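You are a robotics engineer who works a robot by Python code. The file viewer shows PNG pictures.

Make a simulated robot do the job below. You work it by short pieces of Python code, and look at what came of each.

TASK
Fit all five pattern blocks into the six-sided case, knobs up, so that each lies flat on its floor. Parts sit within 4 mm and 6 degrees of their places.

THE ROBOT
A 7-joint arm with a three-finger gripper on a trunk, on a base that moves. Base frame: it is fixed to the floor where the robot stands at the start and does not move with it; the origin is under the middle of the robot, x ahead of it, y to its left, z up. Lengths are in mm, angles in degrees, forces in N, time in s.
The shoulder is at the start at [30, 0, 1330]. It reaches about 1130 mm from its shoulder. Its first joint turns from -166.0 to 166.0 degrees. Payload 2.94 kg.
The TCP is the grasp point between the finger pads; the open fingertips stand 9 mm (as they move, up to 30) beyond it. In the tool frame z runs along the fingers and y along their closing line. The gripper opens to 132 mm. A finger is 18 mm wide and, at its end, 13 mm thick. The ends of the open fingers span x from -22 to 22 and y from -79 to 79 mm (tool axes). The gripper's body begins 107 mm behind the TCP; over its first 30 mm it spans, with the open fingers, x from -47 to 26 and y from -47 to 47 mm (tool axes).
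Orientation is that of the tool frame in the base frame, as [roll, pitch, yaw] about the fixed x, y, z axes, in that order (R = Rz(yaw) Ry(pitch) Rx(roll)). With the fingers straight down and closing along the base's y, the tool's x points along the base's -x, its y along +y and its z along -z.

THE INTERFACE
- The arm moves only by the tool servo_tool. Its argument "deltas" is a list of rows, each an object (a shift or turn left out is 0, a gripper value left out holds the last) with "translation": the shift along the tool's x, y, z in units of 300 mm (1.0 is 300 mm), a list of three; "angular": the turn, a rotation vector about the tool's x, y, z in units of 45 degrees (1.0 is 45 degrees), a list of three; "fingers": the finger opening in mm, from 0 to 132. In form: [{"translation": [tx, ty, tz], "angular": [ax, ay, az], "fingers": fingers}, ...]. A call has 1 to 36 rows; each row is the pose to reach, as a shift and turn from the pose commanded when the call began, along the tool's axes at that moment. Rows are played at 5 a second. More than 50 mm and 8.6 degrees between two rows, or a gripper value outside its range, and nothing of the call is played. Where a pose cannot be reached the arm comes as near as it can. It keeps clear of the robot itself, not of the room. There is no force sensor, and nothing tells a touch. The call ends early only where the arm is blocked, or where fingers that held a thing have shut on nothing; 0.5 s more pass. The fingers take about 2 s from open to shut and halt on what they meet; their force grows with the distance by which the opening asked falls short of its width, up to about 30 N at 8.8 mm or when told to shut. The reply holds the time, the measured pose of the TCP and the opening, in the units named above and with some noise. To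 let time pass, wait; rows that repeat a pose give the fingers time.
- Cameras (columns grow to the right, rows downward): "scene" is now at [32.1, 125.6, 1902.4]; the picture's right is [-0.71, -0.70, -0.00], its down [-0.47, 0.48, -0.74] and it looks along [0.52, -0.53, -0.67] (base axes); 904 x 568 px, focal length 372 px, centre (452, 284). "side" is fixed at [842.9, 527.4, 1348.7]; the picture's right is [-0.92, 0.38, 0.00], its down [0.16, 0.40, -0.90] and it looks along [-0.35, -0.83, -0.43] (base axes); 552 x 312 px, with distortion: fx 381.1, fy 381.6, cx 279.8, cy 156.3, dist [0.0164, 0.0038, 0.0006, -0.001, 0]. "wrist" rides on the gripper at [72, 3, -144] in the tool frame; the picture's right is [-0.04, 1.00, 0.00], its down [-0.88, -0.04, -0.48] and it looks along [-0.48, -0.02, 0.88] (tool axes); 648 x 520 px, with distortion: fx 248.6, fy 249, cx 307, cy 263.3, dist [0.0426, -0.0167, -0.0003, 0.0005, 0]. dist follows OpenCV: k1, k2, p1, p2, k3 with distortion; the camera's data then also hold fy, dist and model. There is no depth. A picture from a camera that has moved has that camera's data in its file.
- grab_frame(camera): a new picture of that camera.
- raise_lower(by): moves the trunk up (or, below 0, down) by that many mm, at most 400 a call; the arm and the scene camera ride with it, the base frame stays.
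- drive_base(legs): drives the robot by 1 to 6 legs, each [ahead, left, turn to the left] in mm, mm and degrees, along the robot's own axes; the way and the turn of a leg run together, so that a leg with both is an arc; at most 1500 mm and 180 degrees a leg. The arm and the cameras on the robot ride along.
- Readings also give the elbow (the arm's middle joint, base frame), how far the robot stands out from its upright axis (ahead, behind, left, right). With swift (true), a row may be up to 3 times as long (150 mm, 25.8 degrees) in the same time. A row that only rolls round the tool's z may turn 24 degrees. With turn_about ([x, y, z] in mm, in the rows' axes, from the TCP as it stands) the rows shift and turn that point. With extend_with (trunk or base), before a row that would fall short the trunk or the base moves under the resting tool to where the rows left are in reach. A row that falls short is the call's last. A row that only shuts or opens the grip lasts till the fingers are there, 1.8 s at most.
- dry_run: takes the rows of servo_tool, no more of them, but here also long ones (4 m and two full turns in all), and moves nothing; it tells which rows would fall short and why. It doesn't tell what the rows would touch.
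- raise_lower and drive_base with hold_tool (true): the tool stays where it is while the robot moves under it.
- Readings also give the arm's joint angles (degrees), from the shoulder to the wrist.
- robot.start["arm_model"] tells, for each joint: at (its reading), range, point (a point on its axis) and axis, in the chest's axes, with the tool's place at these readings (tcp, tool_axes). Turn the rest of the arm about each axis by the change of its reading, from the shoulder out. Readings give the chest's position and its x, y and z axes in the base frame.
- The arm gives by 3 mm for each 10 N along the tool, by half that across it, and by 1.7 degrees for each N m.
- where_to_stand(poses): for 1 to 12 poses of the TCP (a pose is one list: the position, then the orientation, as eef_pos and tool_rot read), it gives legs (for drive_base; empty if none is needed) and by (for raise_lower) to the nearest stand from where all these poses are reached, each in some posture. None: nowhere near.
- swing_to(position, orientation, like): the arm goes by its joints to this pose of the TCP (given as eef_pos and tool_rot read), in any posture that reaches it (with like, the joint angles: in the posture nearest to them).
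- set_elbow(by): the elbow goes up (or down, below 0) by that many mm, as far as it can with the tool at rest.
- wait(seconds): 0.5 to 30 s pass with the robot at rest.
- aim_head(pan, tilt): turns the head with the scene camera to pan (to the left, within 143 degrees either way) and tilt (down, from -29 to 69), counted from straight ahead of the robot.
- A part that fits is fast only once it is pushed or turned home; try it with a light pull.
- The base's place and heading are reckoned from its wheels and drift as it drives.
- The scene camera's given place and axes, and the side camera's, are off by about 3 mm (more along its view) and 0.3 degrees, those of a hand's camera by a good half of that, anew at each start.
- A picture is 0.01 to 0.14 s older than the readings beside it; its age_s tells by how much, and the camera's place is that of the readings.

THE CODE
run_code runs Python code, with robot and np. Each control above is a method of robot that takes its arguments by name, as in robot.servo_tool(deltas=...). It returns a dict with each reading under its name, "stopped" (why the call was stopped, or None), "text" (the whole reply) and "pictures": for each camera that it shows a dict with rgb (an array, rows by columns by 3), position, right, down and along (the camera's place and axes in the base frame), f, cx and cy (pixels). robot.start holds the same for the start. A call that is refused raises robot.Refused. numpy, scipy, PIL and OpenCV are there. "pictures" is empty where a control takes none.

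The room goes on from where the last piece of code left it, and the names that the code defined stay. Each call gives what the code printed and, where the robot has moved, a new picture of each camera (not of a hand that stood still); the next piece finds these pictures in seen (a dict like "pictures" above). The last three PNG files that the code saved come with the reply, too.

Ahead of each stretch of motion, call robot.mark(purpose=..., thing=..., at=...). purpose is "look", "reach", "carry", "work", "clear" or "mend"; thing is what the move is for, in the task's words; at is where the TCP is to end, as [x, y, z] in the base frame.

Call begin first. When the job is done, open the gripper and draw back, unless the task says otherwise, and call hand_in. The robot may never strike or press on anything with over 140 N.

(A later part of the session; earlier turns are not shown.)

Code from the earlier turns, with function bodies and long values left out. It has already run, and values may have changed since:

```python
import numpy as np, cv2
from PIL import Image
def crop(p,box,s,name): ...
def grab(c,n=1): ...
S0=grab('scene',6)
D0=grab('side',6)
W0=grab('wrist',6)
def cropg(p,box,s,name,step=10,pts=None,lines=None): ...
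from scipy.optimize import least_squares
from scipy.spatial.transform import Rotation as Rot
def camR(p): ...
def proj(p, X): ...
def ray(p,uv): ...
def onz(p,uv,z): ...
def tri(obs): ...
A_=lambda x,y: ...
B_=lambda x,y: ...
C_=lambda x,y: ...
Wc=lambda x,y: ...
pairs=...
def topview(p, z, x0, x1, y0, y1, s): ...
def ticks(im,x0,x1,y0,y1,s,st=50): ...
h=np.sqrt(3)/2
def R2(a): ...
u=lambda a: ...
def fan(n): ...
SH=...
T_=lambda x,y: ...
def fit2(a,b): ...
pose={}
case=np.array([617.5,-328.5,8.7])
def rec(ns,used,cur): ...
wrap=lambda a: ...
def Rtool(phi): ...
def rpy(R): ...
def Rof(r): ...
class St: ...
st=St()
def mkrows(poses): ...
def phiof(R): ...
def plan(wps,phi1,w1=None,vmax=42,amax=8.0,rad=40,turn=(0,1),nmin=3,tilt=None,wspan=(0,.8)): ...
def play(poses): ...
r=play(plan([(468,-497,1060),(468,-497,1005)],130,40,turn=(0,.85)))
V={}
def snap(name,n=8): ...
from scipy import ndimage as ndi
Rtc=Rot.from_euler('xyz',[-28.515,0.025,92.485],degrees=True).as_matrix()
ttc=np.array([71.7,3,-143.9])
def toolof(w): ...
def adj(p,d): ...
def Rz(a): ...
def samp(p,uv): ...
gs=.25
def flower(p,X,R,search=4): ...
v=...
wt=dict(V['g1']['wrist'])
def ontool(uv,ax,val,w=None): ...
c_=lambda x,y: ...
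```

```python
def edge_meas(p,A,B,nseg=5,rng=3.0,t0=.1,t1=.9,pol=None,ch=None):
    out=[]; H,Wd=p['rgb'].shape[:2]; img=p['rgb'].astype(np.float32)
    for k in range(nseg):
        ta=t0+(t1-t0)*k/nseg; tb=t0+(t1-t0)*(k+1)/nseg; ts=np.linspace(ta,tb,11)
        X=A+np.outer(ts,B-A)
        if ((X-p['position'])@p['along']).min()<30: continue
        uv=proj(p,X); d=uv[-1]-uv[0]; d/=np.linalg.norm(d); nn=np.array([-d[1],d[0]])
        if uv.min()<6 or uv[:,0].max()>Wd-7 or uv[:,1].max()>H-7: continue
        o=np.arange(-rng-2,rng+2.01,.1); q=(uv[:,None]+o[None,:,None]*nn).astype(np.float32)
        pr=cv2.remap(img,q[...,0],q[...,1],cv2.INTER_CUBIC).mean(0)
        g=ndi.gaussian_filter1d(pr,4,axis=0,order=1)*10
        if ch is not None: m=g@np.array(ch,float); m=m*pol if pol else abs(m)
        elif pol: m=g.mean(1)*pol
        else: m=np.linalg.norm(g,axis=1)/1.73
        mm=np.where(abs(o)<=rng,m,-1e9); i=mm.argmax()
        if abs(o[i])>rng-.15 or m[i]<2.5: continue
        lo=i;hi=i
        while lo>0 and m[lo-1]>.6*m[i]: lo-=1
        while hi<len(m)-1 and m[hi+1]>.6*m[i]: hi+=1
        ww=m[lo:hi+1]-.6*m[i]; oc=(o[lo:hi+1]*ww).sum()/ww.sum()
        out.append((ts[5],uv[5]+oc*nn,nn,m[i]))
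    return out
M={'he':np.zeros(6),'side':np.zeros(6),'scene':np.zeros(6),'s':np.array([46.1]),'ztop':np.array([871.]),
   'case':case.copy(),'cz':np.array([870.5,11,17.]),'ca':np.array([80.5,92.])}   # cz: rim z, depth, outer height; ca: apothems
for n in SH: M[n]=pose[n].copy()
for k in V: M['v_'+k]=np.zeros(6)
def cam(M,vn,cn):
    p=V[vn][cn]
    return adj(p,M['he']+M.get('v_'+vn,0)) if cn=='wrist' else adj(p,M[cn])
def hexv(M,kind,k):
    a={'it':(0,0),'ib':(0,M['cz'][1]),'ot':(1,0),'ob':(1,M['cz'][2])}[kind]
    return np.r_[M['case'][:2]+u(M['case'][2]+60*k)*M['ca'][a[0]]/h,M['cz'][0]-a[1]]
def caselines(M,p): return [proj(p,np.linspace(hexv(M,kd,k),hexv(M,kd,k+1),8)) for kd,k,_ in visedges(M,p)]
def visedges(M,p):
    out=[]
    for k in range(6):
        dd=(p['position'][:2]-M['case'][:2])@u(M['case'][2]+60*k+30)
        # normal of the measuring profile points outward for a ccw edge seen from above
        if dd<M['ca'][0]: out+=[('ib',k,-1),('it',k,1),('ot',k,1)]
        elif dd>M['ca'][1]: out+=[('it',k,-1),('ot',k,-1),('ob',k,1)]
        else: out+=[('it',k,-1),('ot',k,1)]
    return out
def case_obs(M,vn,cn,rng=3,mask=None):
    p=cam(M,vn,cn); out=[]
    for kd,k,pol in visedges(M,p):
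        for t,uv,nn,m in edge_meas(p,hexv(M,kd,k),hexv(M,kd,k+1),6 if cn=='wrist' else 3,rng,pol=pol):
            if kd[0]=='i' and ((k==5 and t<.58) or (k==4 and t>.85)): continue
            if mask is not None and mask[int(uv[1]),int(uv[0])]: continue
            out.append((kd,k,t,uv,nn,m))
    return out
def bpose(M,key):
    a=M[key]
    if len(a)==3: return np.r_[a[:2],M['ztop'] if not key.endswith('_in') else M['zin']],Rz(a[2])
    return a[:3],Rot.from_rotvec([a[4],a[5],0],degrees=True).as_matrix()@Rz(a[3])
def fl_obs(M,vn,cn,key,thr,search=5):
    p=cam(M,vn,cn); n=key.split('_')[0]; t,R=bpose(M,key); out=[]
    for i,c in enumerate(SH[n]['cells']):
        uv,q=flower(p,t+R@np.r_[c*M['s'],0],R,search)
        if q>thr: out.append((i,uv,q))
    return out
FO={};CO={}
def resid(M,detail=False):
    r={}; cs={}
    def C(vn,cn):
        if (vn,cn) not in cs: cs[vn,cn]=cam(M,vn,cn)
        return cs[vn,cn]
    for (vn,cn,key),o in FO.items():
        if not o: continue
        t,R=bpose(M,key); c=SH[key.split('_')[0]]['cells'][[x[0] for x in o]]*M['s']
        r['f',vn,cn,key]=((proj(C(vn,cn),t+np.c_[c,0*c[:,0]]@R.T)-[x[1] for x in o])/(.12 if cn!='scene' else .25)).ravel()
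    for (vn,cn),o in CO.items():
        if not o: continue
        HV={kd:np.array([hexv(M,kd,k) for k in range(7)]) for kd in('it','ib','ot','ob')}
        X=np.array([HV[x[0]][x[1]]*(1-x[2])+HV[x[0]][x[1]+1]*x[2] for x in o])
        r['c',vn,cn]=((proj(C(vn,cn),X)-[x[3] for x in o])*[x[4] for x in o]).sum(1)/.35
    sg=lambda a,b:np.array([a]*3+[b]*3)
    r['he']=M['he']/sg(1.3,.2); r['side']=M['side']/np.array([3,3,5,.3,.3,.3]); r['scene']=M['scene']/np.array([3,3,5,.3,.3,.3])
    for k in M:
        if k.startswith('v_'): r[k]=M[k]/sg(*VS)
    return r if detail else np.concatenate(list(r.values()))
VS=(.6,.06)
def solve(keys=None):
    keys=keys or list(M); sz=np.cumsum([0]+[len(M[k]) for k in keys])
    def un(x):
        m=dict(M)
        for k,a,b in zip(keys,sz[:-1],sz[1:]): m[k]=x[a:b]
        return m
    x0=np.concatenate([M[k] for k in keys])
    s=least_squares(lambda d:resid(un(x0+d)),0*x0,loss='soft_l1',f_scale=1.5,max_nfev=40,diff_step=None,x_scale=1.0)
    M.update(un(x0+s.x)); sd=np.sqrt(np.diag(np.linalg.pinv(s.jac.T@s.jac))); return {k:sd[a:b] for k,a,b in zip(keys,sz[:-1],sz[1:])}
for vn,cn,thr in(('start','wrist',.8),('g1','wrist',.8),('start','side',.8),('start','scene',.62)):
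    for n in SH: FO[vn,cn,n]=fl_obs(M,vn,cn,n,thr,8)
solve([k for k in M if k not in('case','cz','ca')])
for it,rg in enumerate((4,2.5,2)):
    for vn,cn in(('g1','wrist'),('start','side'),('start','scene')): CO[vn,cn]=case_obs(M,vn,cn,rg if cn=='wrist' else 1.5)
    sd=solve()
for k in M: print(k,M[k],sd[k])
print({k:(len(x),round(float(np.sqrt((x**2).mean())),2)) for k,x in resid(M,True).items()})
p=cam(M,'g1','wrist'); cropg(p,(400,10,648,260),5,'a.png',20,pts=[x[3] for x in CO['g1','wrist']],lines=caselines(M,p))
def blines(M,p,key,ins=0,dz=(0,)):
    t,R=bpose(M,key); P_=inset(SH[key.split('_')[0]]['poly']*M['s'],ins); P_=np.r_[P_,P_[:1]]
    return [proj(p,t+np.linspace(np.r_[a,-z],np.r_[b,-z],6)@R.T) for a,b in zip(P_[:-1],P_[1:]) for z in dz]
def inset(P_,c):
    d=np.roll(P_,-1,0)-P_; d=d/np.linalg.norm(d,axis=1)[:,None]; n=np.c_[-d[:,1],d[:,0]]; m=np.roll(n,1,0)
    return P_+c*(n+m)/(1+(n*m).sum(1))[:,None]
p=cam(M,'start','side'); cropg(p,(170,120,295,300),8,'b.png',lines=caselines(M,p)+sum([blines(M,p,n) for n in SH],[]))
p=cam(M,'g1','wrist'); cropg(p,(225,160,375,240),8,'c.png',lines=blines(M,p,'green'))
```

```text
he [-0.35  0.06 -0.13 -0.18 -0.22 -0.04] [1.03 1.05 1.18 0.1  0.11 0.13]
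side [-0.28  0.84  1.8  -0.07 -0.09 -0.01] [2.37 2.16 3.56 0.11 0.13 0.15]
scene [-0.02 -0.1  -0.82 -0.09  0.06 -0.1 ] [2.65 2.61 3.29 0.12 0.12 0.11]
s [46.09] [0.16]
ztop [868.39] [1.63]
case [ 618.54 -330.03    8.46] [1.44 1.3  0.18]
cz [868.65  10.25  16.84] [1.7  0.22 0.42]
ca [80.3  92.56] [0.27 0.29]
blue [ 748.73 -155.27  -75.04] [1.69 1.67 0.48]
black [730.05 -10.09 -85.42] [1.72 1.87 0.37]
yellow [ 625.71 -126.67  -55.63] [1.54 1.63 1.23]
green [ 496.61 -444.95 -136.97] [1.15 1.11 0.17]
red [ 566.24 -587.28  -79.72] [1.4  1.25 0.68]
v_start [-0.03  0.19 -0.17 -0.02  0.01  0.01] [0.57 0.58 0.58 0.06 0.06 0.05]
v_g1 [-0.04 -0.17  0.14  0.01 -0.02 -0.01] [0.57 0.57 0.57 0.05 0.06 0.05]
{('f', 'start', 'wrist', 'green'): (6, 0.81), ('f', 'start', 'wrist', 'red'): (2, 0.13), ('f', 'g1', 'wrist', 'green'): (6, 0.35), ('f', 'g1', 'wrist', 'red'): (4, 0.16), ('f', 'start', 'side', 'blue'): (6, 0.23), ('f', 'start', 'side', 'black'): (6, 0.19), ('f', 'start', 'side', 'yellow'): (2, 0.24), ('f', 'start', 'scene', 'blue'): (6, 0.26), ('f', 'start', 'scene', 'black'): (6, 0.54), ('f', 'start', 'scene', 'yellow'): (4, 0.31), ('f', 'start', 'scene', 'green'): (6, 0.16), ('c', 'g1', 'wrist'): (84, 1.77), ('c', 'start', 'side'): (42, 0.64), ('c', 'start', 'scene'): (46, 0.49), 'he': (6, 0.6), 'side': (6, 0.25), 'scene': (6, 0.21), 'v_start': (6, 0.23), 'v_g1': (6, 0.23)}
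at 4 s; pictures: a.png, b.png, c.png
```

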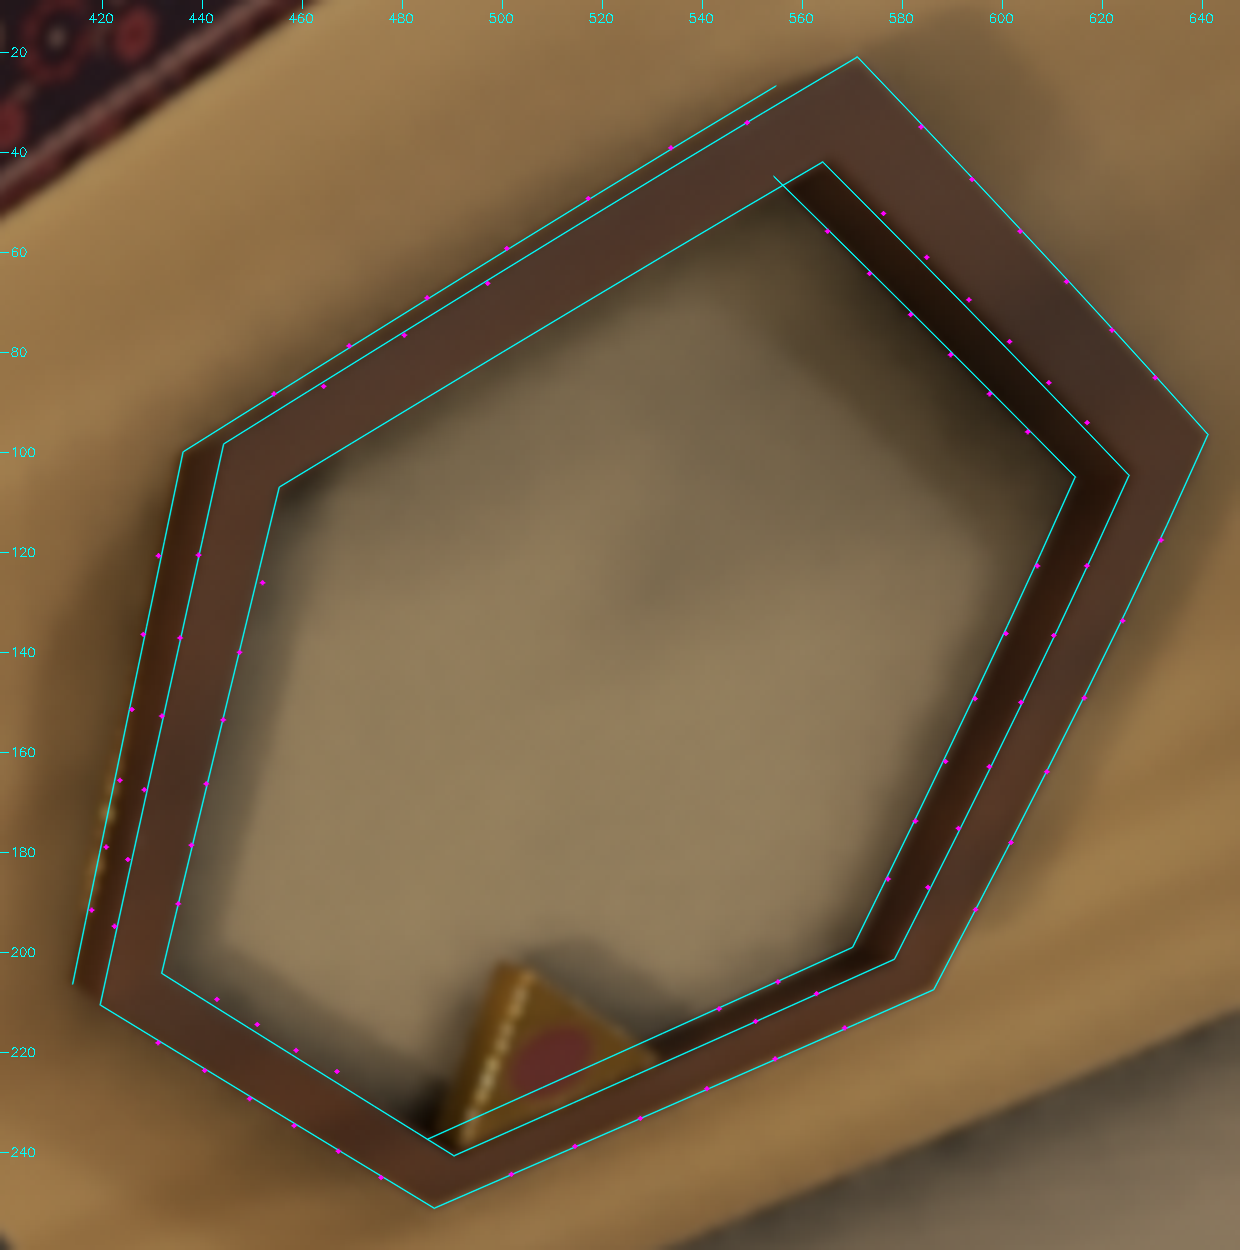

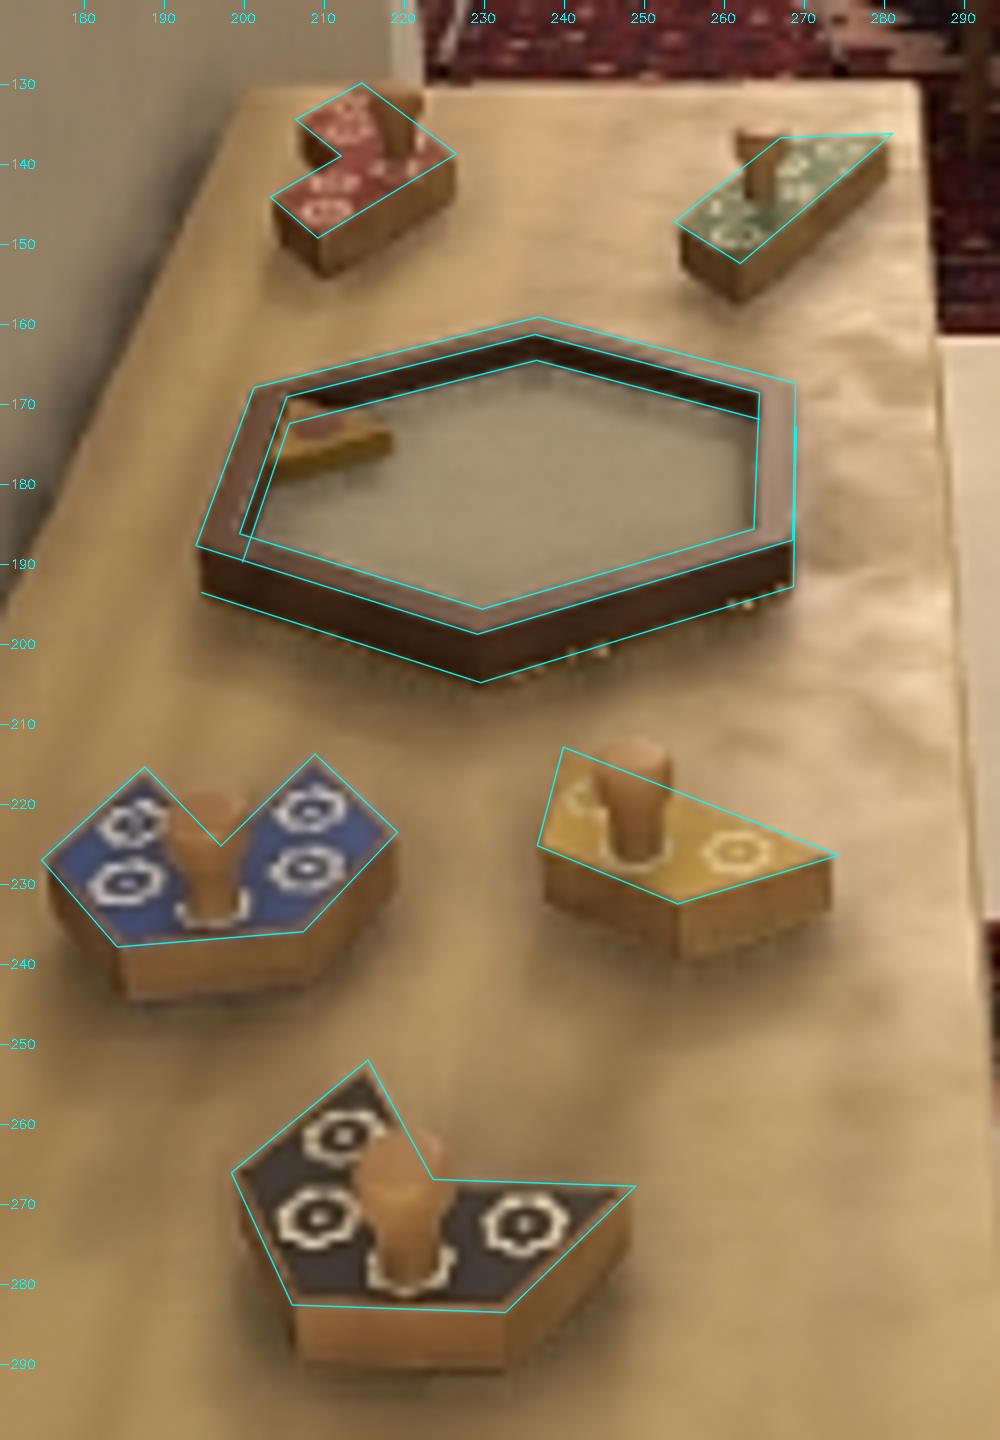

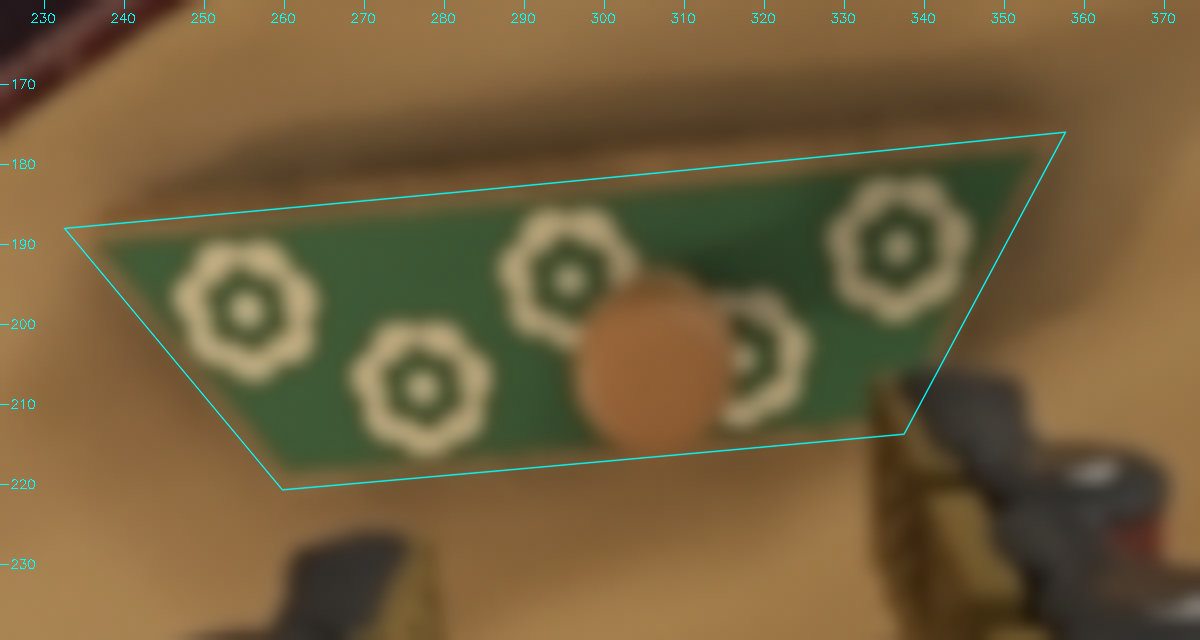

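```python
SH['green']['knob']=np.array([1.25,h/2]); SH['red']['knob']=np.array([.25,h/2])
SH['blue']['knob']=SH['blue']['cells'][2]; SH['black']['knob']=SH['black']['cells'][2]; SH['yellow']['knob']=SH['yellow']['cells'][1]
def knob(key):
    t,R=bpose(M,key); return t+R@np.r_[SH[key.split('_')[0]]['knob']*M['s'],0]
X,e=tri([(cam(M,'g1','wrist'),c_(654,386)),(cam(M,'start','side'),C_(764,137)),(cam(M,'start','scene'),A_(1103,506))])
print(X,e,knob('green'))
for n,k in(('blue','blu knob'),('black','blk knob'),('yellow','yel knob'),('red','red knob')):
    print(n,tri([(cam(M,'start','scene'),pairs[k][0]),(cam(M,'start','side'),pairs[k][1])])[0],knob(n))
assert np.linalg.norm(X[:2]-knob('green')[:2])<1.5
k=knob('green')
robot.mark(purpose='reach',thing='green pattern block',at=[float(k[0]),float(k[1]),907])
r=play(plan([(k[0]-.5,k[1],904.5)],130,None,vmax=36,tilt=(0,.12,0)))
def rep(vn):
    v=V[vn]; p,R=toolof(v['wrist']); print(vn,'tool',p,'phi',round(phiof(R),2),'err',p-v['p'],Rot.from_matrix(R@v['R'].T).as_rotvec(degrees=True),'tilt',Rot.from_matrix(R@Rtool(phiof(R)).T).as_rotvec(degrees=True)); return p,R
v=snap('g2'); rep('g2')
p=cam(M,'g2','wrist'); cropg(p,(180,170,440,330),5,'a.png',20,lines=blines(M,p,'green'))
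cropg(v['side'],(235,100,300,165),12,'b.png')
```

```text
[ 468.22 -499.38  894.51] [[0.0, -1.3], [-0.6, -0.2], [0.2, 0.1]] [ 468.12 -498.85  868.39]
blue [ 754.79 -129.56  896.76] [ 755.64 -129.57  868.39]
black [740.97  13.83 897.07] [741.48  13.94 868.39]
yellow [ 647.24 -110.9   897.07] [ 647.68 -111.65  868.39]
red [ 589.02 -595.26  894.34] [ 587.93 -595.06  868.39]
rows 6 stopped None t 5.3 cmd [ 467.62 -498.85  904.5 ] meas [467.8, -501.1, 903.9] rot err [ 0.06 -0.2   0.3 ] width 39.6 j [49.1, 47.2, 30.4, 68.1, 0.3, 33.9, 0.4] chest [5.8, -5.1, 1334.2]
g2 tool [ 467.43 -500.43  904.84] phi 130.21 err [-0.19 -1.58  0.34] [ 0.07 -0.25  0.21] tilt [ 0.07 -0.13  0.  ]
at 5 s; pictures: scene, wrist, side, a.png, b.png
```

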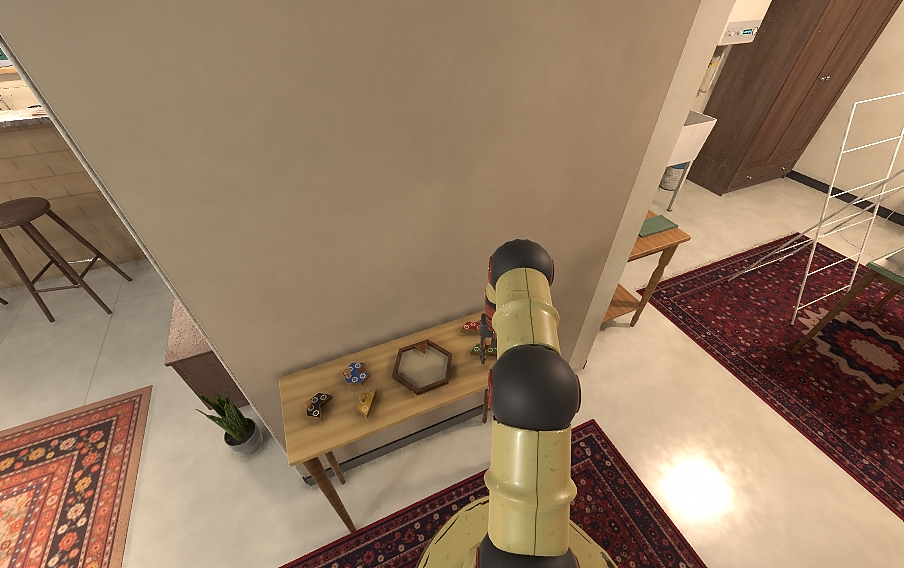

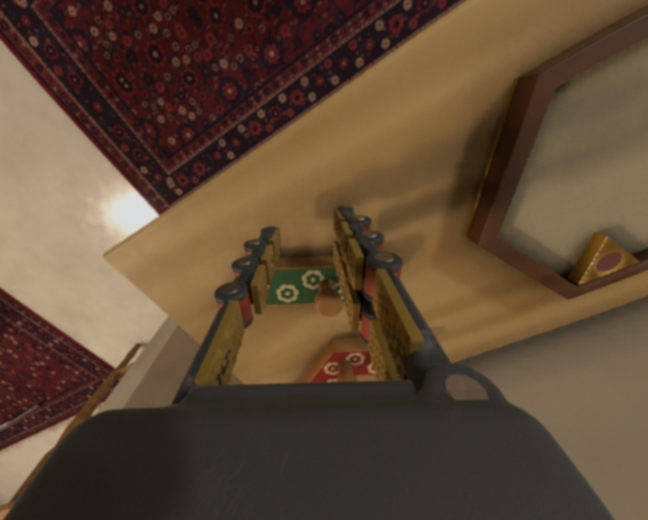

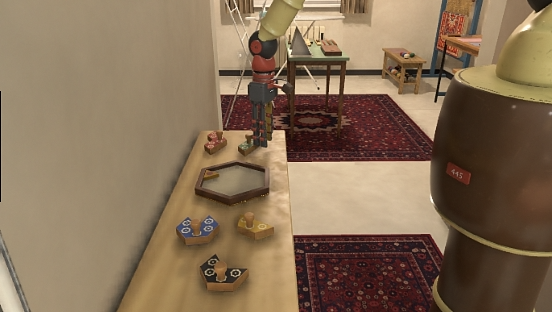

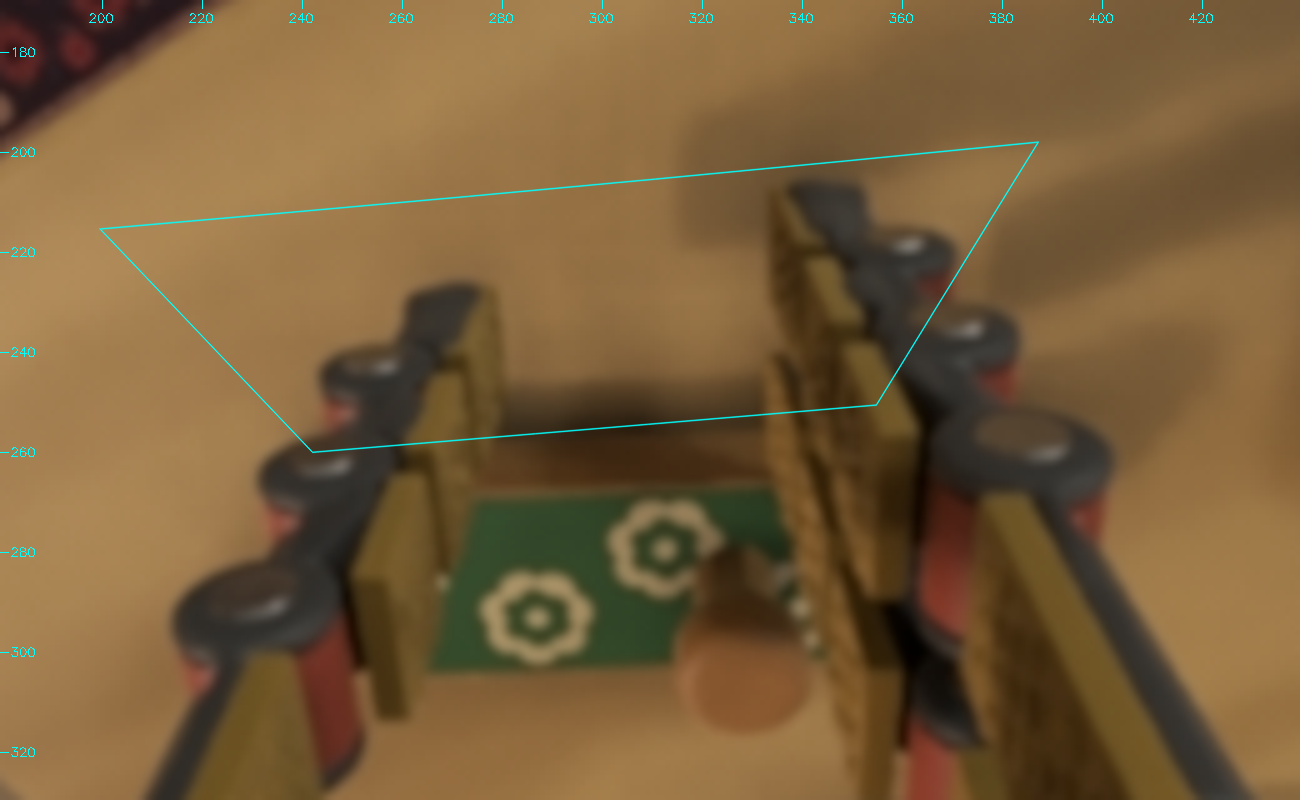

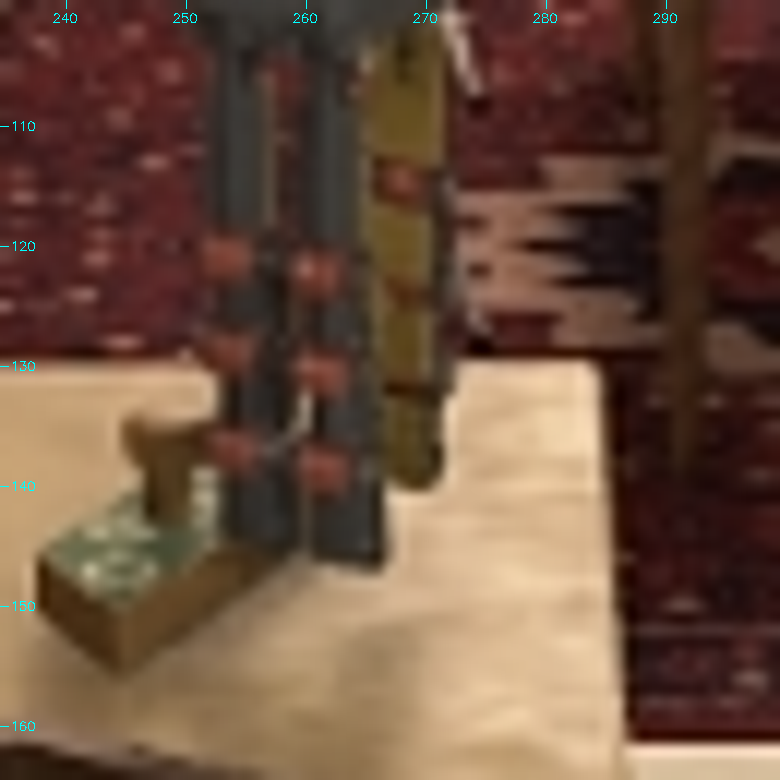

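```python
M['v_g2']=np.zeros(6)
p=cam(M,'g2','wrist'); a_=lambda x,y:np.array([180+x/5-.5,170+y/5-.5])
Q=onz(p,[a_(665,549),a_(537,617)],M['ztop'][0])[:,:2]; print(Q)
t,th,s,e=fit2(SH['green']['cells'][[2,3]],Q); print(t,th,s)
M['green_b']=np.r_[Q.mean(0)-R2(th)@SH['green']['cells'][[2,3]].mean(0)*M['s'],th]
FO['g2','wrist','green_b']=fl_obs(M,'g2','wrist','green_b',.8); print(FO['g2','wrist','green_b'])
solve(['green_b']); print(M['green_b'],knob('green_b'),knob('green_b')-knob('green'))
pt,Rt=toolof(V['g2']['wrist']); print('knob in tool',Rt.T@(knob('green_b')-pt))
keys=['green_b','red','blue','black','yellow']
p=cam(M,'g2','side'); cropg(p,(170,120,295,300),8,'b.png',lines=caselines(M,p)+sum([blines(M,p,n) for n in keys],[]))
p=cam(M,'g2','wrist'); cropg(p,(200,0,648,400),3,'a.png',50,lines=caselines(M,p)+blines(M,p,'green_b')+blines(M,p,'red'))
p=cam(M,'g2','scene'); cropg(p,(295,300,520,430),6,'c.png',20,lines=caselines(M,p)+sum([blines(M,p,n) for n in keys],[]))
```

```text
[[ 497.08 -532.11]
 [ 487.95 -557.14]]
[ 541.58 -477.46] -140.04337178872274 46.14112743491448
[(3, array([286.92, 293.1 ]), 0.9319908618927002)]
[ 541.46 -477.59 -139.91] [ 510.24 -529.96  868.39] [ 42.12 -31.1    0.  ]
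knob in tool [-50.17  13.54  36.51]
at 5 s; pictures: b.png, a.png, c.png
```

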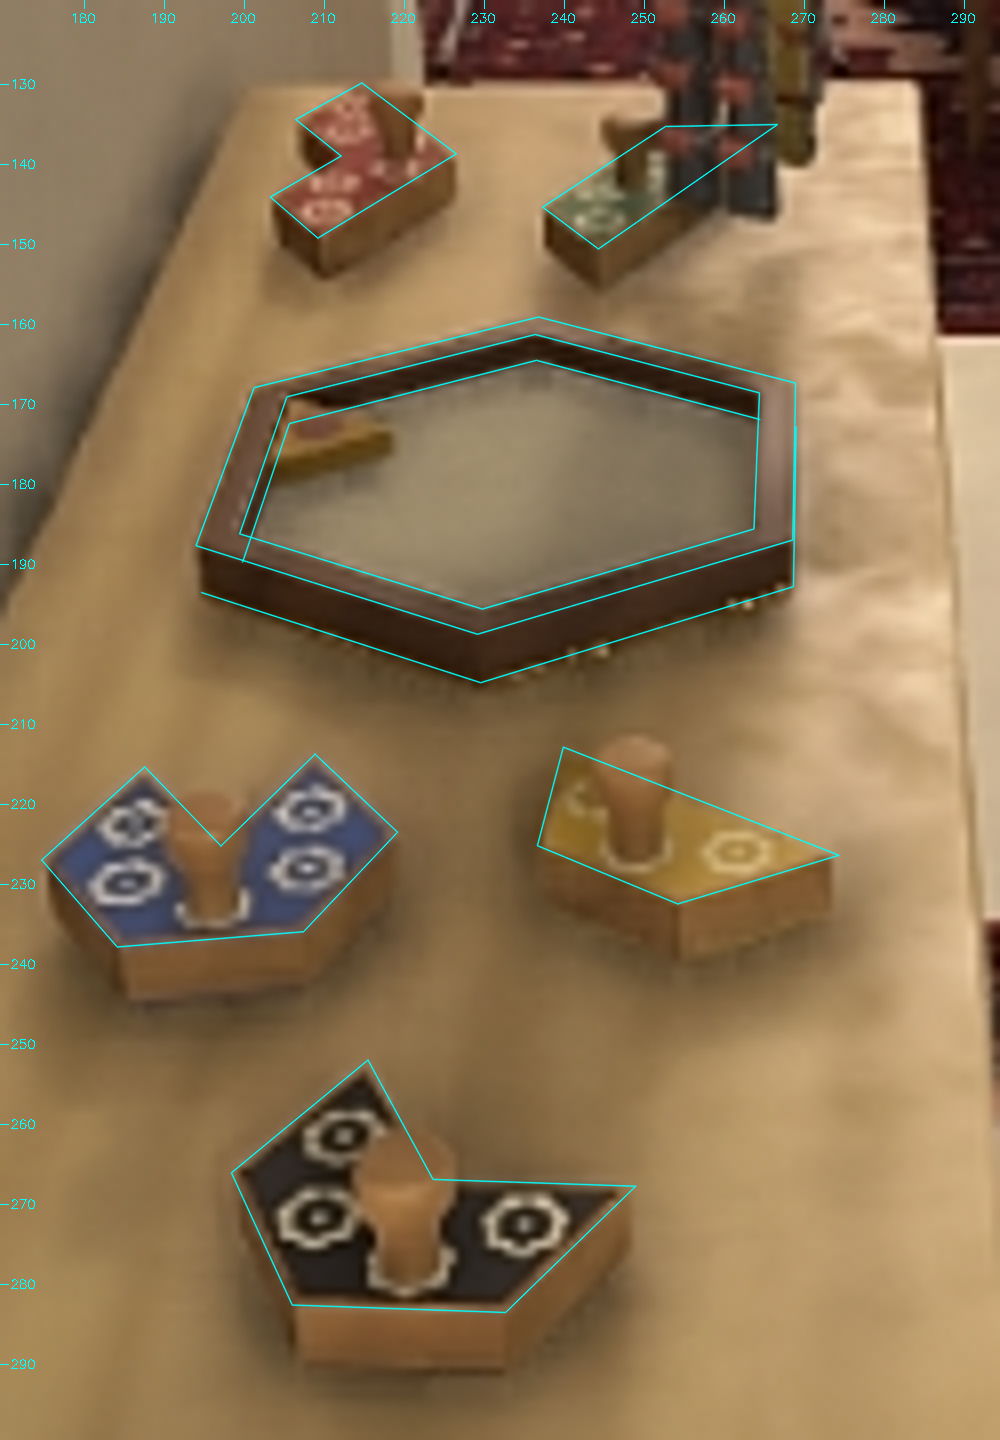

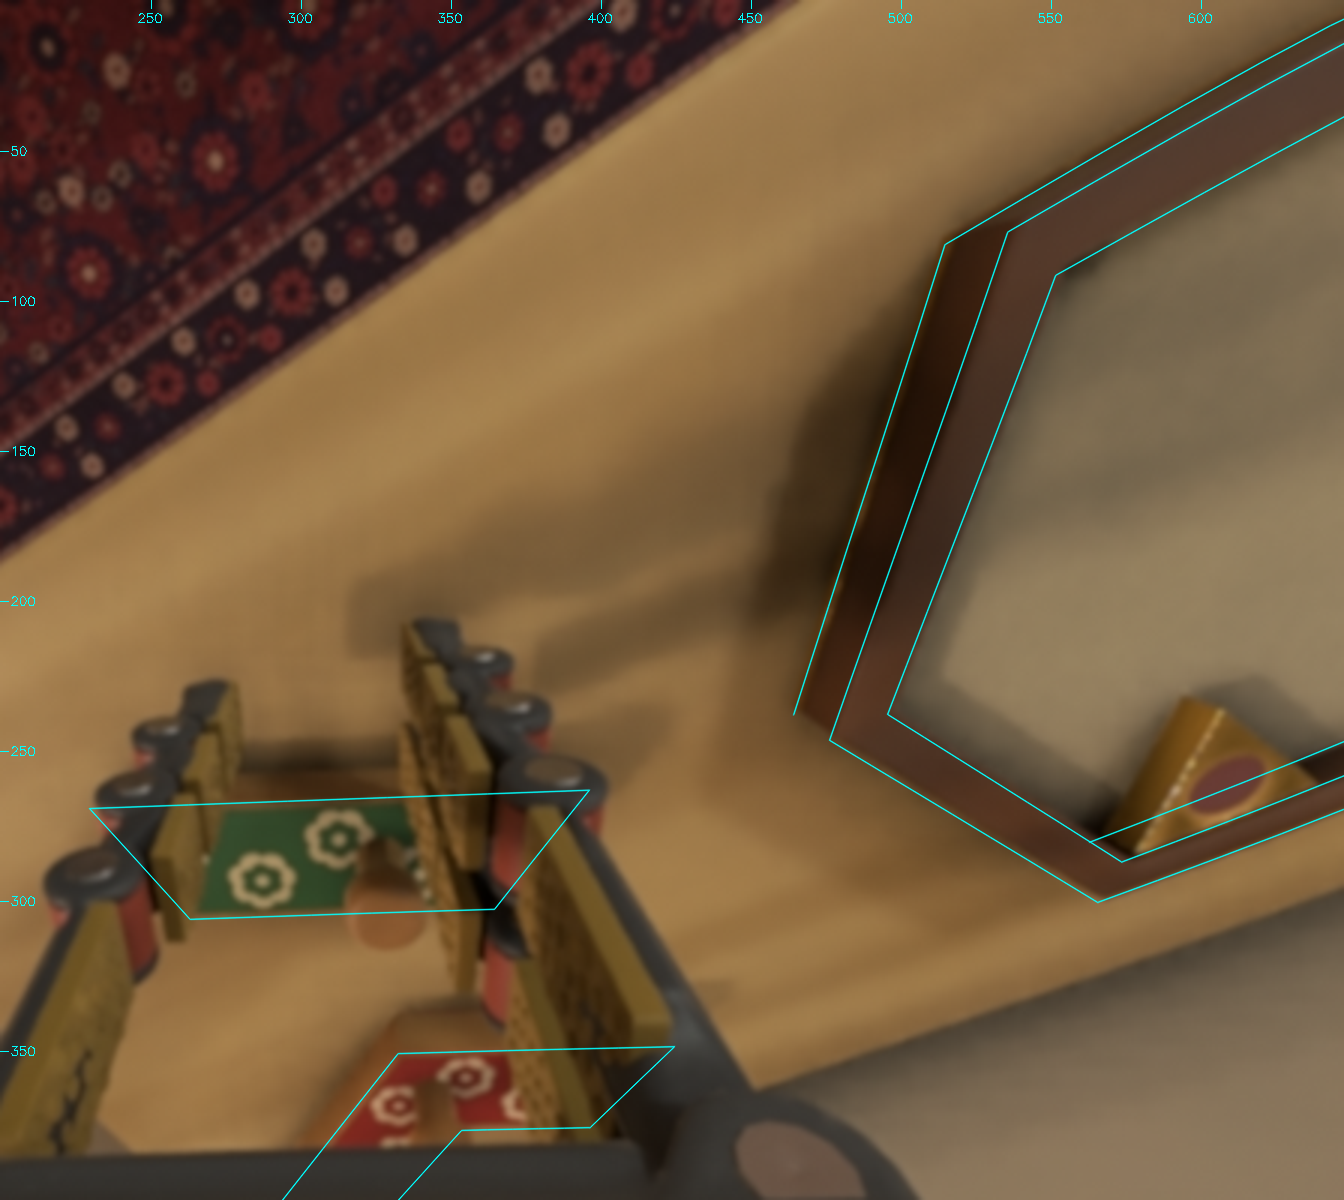

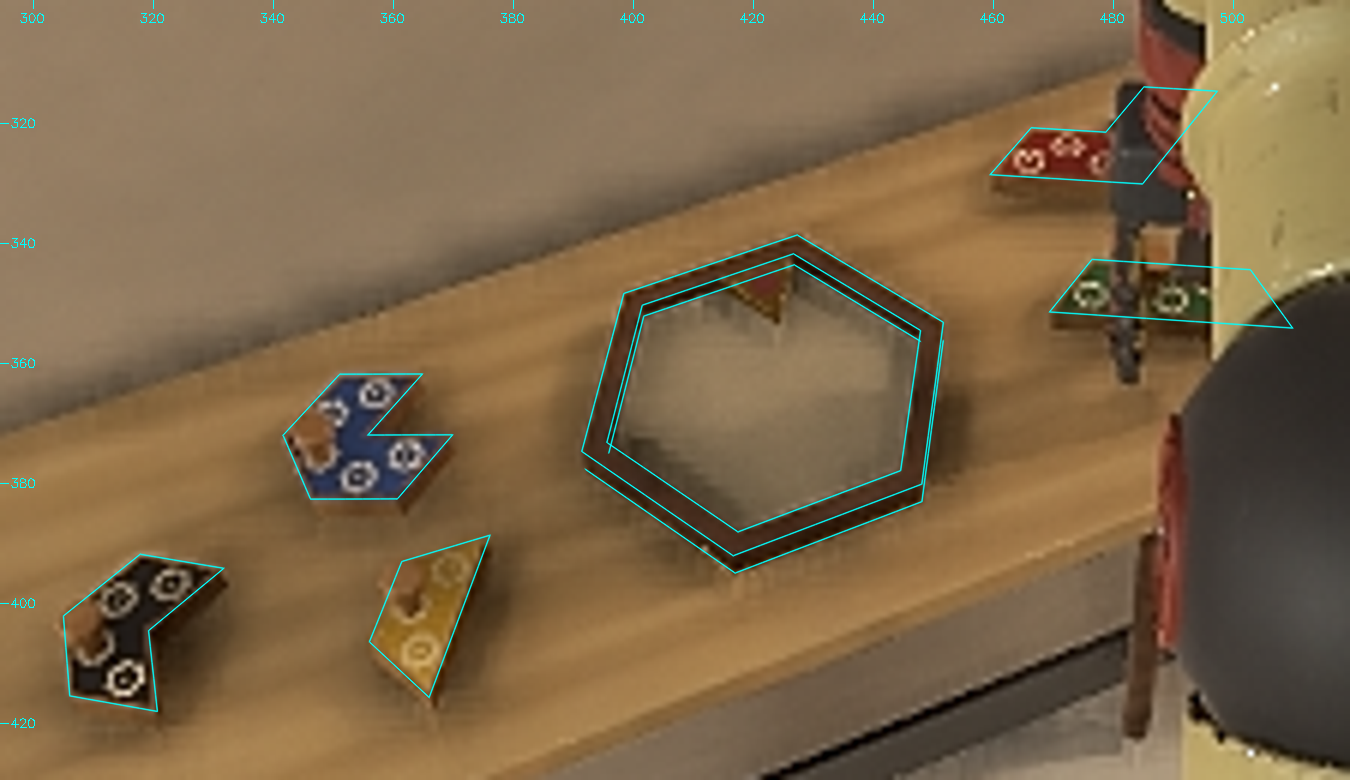

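```python
k=knob('green_b')
robot.mark(purpose='mend',thing='green pattern block',at=[float(k[0]),float(k[1]),907])
Rt=Rtool(130); w1=st.p+Rt@np.array([-12,13,-4.5])
r=play(plan([w1,(k[0],k[1]+.7,906.5)],130,None,vmax=18,rad=12,tilt=(0,.2,0)))
v=snap('g3'); pt,Rt=rep('g3'); M['v_g3']=np.zeros(6)
FO['g3','wrist','green_b']=fl_obs(M,'g3','wrist','green_b',.8); print(FO['g3','wrist','green_b'])
print('knob in tool',Rt.T@(knob('green_b')-pt))
p=cam(M,'g3','wrist'); cropg(p,(180,170,440,330),5,'a.png',20,lines=blines(M,p,'green_b'))
cropg(v['side'],(220,100,285,165),12,'b.png')
```

```text
rows 7 stopped None t 6.9 cmd [ 510.24 -529.26  906.5 ] meas [511.4, -529.6, 907.0] rot err [ 0.07 -0.28  0.3 ] width 39.6 j [47.9, 54.0, 25.7, 59.6, 0.3, 40.3, 1.7] chest [7.0, -3.6, 1334.2]
g3 tool [ 512.81 -529.37  906.76] phi 130.33 err [ 2.57 -0.11  0.26] [ 0.13 -0.32  0.33] tilt [ 0.13 -0.12 -0.  ]
[(4, array([230.2 , 225.96]), 0.9304503202438354)]
knob in tool [ 1.2  -2.46 38.36]
at 7 s; pictures: scene, wrist, side, a.png, b.png
```

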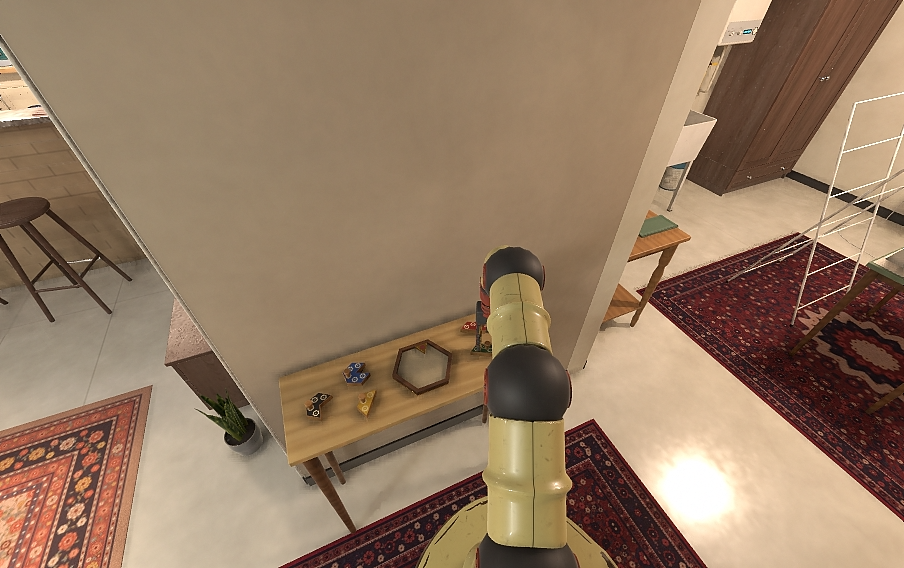

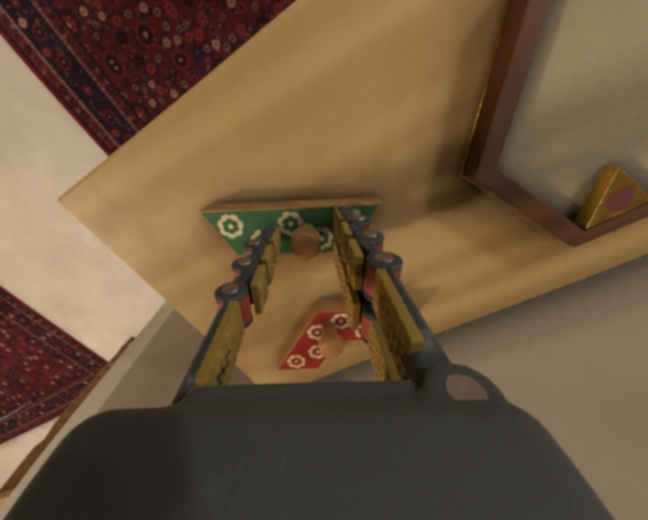

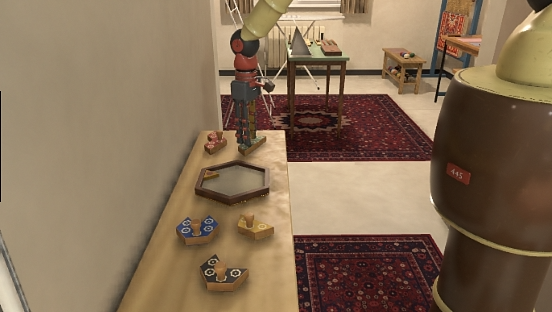

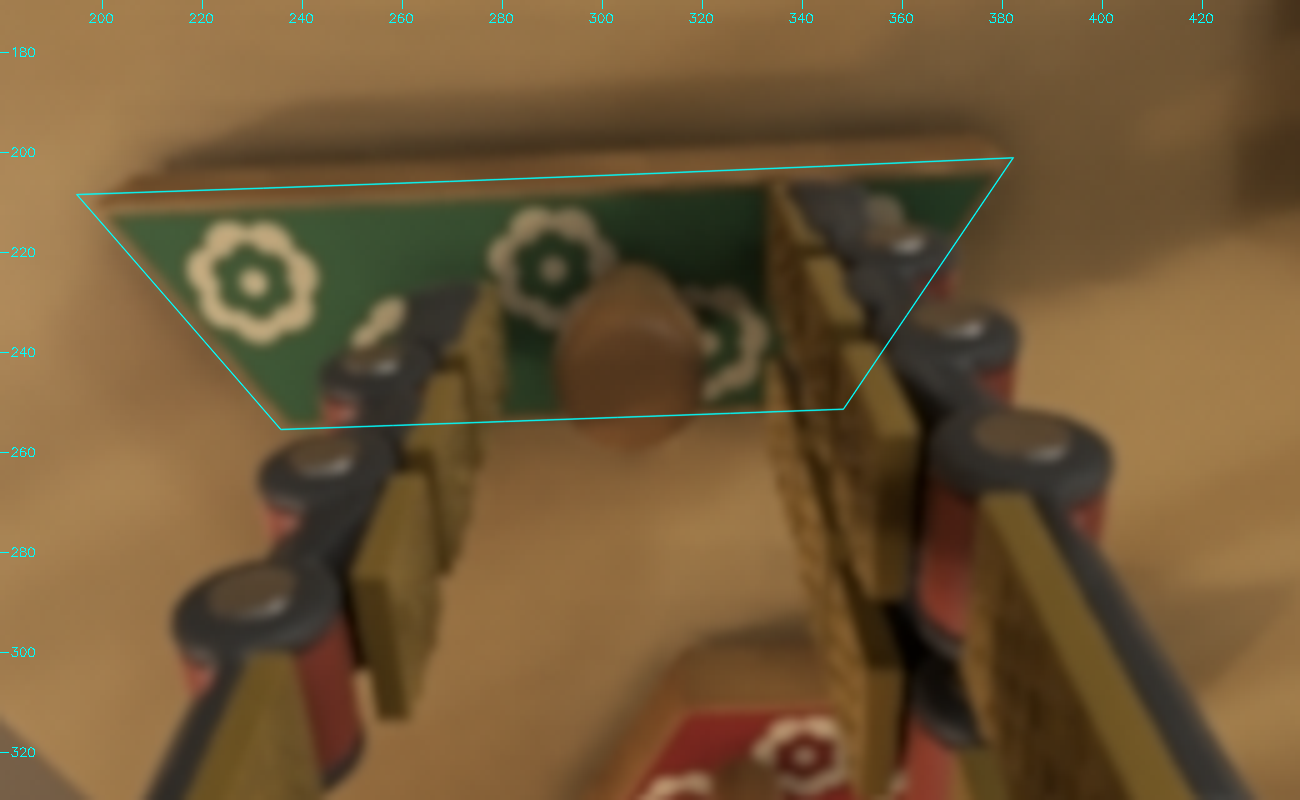

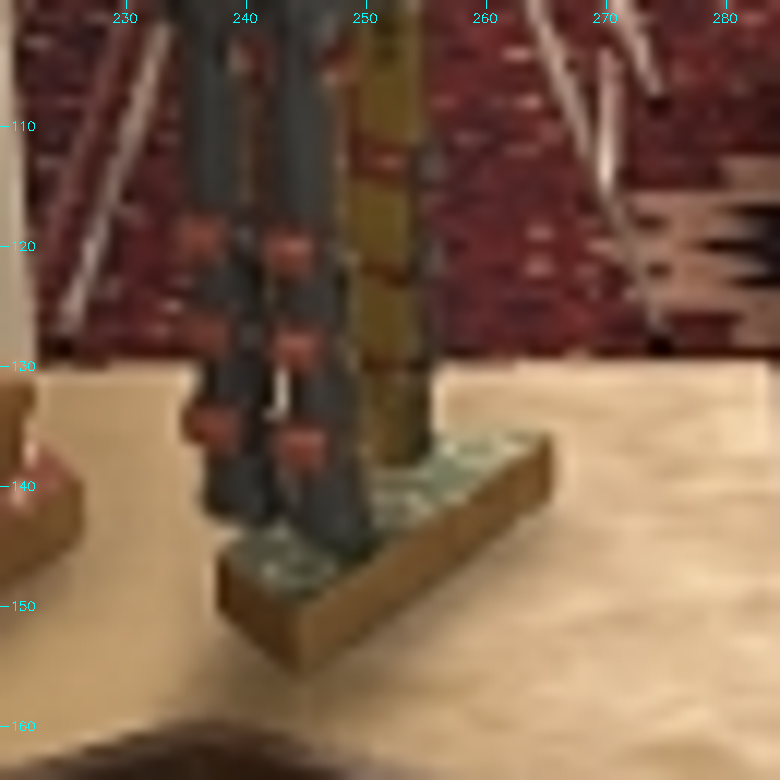

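```python
def polymask(polys,shape,dil=0):
    m=np.zeros(shape[:2],np.uint8)
    for q in polys: cv2.fillPoly(m,[np.round(np.clip(np.asarray(q),-3000,3000)*16).astype(np.int32)],1,8,4)
    if dil: m=cv2.dilate(m,cv2.getStructuringElement(cv2.MORPH_ELLIPSE,(2*dil+1,2*dil+1)))
    return m>0
BODY=[(0,520),(30,465),(80,418),(108,407),(175,404),(192,385),(420,380),(440,362),(480,364),(505,400),(545,420),(612,520)]
FM={'open':polymask([BODY,[(170,404),(218,312),(213,292),(219,285),(232,280),(230,263),(244,254),(243,242),(259,237),(261,227),(279,225),(282,250),(276,264),(268,285),(261,315),(252,318),(244,330),(230,386)],
 [(376,382),(360,335),(352,330),(333,262),(333,206),(353,205),(355,214),(371,217),(371,230),(384,235),(384,251),(403,259),(403,275),(450,365)]],(520,648),2),
 'wide':polymask([BODY,[(110,410),(68,335),(205,238),(214,262),(135,350),(170,405)],[(440,370),(398,275),(408,210),(570,275),(570,295),(510,400)]],(520,648),2)}
def knobpoly(p,t,R,n):
    c=np.r_[SH[n]['knob']*M['s'],0]; a=np.array([u(x) for x in range(0,360,20)])
    X=np.vstack([np.c_[a*rr,np.full(len(a),z)] for rr,z in((7,0),(10,17),(10,28))])+c
    return cv2.convexHull(proj(p,t+X@R.T).astype(np.float32)).reshape(-1,2)
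def blockpolys(p,t,R,n):
    P_=inset(SH[n]['poly']*M['s'],.8); a=proj(p,t+np.c_[P_,0*P_[:,0]]@R.T); b=proj(p,t+np.c_[P_,0*P_[:,0]-16]@R.T)
    return [a,b]+[[a[i-1],a[i],b[i],b[i-1]] for i in range(len(a))]
def infront(p,t):
    d=t-p['position']; return d@p['along']/np.linalg.norm(d)>.5
def occl(vn,cn,target=None):
    p=cam(M,vn,cn); polys=[]
    for key in V[vn]['keys']:
        t,R=bpose(M,key); n=key.split('_')[0]
        if not infront(p,knob(key)): continue
        polys.append(knobpoly(p,t,R,n))
        if target is None or t[2]>bpose(M,target)[0][2]+2: polys+=blockpolys(p,t,R,n)
    m=polymask(polys,p['rgb'].shape,2 if cn=='wrist' else 1)
    return m|FM[V[vn]['fm']] if cn=='wrist' else m
def flower(p,X,R,search=4,occ=None):
    g=np.arange(-(11+search),11+search+.01,gs); A,B=np.meshgrid(g,g)
    if not infront(p,X): return None,0
    uv=proj(p,X+np.c_[A.ravel(),B.ravel(),0*A.ravel()]@R.T).reshape(*A.shape,2)
    H,Wd=p['rgb'].shape[:2]
    if uv.min()<1 or uv[...,0].max()>Wd-2 or uv[...,1].max()>H-2: return None,0
    im=np.log(samp(p,uv).min(2).clip(0)+25)
    t=np.arange(-11,11.01,gs); a,b=np.meshgrid(t,t); rr=np.hypot(a,b); mk=rr<=10.8
    if occ is not None:
        k=int(round(search/gs)); q=np.round(uv[k:-k,k:-k]).astype(int); m2=mk&~occ[q[...,1],q[...,0]]
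        if m2.sum()<.55*mk.sum(): return None,0
        mk=m2
    mmpp=np.linalg.norm(X-p['position'])/p['f']; best=None
    for ph in np.arange(0,360/7,360/7/8):
        pet=np.min([np.hypot(a-FL[0]*u(ph+360/7*j)[0],b-FL[0]*u(ph+360/7*j)[1]) for j in range(7)],0)<FL[1]
        pet2=np.min([np.hypot(a-FL[2]*u(ph+360/7*(j+FL[4]))[0],b-FL[2]*u(ph+360/7*(j+FL[4]))[1]) for j in range(7)],0)<FL[3]
        T=ndi.gaussian_filter(((rr<1.9)|((pet|(rr<FL[0]))&~(pet2|(rr<FL[2])))).astype(np.float32),max(.7,mmpp*(.9 if Wd==648 else .6))/gs)
        c=cv2.matchTemplate(im,T,cv2.TM_CCOEFF_NORMED,mask=mk.astype(np.float32)); c=np.nan_to_num(c,nan=0,posinf=0,neginf=0)
        if best is None or c.max()>best.max(): best=c
    c=best; i,j=np.unravel_index(c.argmax(),c.shape)
    if i in(0,c.shape[0]-1) or j in(0,c.shape[1]-1): return None,0
    di=.5*(c[i-1,j]-c[i+1,j])/(c[i-1,j]-2*c[i,j]+c[i+1,j]); dj=.5*(c[i,j-1]-c[i,j+1])/(c[i,j-1]-2*c[i,j]+c[i,j+1])
    o=np.array([(j+dj)*gs-search,(i+di)*gs-search,0]); return proj(p,X+R@o)[0],float(c[i,j])
p=cam(M,'g3','wrist'); t,R=bpose(M,'green_b'); X=t+R@np.r_[SH['green']['cells'][4]*M['s'],0]
for FL in ([6,3.6,3.8,2.3,0],[6,3.6,3.8,2.3,.5],[6.3,3.6,3.9,2.3,0],[6.6,3.3,4.2,2.1,0],[6.6,3.1,4.2,2.,0],[6.3,3.6,4.2,2.4,0]): print(FL,flower(p,X,R,3))
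Image.fromarray(topview(p,868.4,X[0]-20,X[0]+20,X[1]-20,X[1]+20,12)).save('a.png')
im=V['g3']['wrist']['rgb'].copy(); im[FM['open']&~ndi.binary_erosion(FM['open'])]=(0,255,255); Image.fromarray(im).resize((1296,1040)).save('b.png')
```

```text
[6, 3.6, 3.8, 2.3, 0] (array([230.22, 225.95]), 0.9149479866027832)
[6, 3.6, 3.8, 2.3, 0.5] (array([230.15, 225.98]), 0.9178286194801331)
[6.3, 3.6, 3.9, 2.3, 0] (array([230.22, 225.95]), 0.9475415945053101)
[6.6, 3.3, 4.2, 2.1, 0] (array([230.23, 225.94]), 0.9318567514419556)
[6.6, 3.1, 4.2, 2.0, 0] (array([230.24, 225.96]), 0.8885340094566345)
[6.3, 3.6, 4.2, 2.4, 0] (array([230.23, 225.94]), 0.9490314722061157)
at 7 s; pictures: a.png, b.png
```

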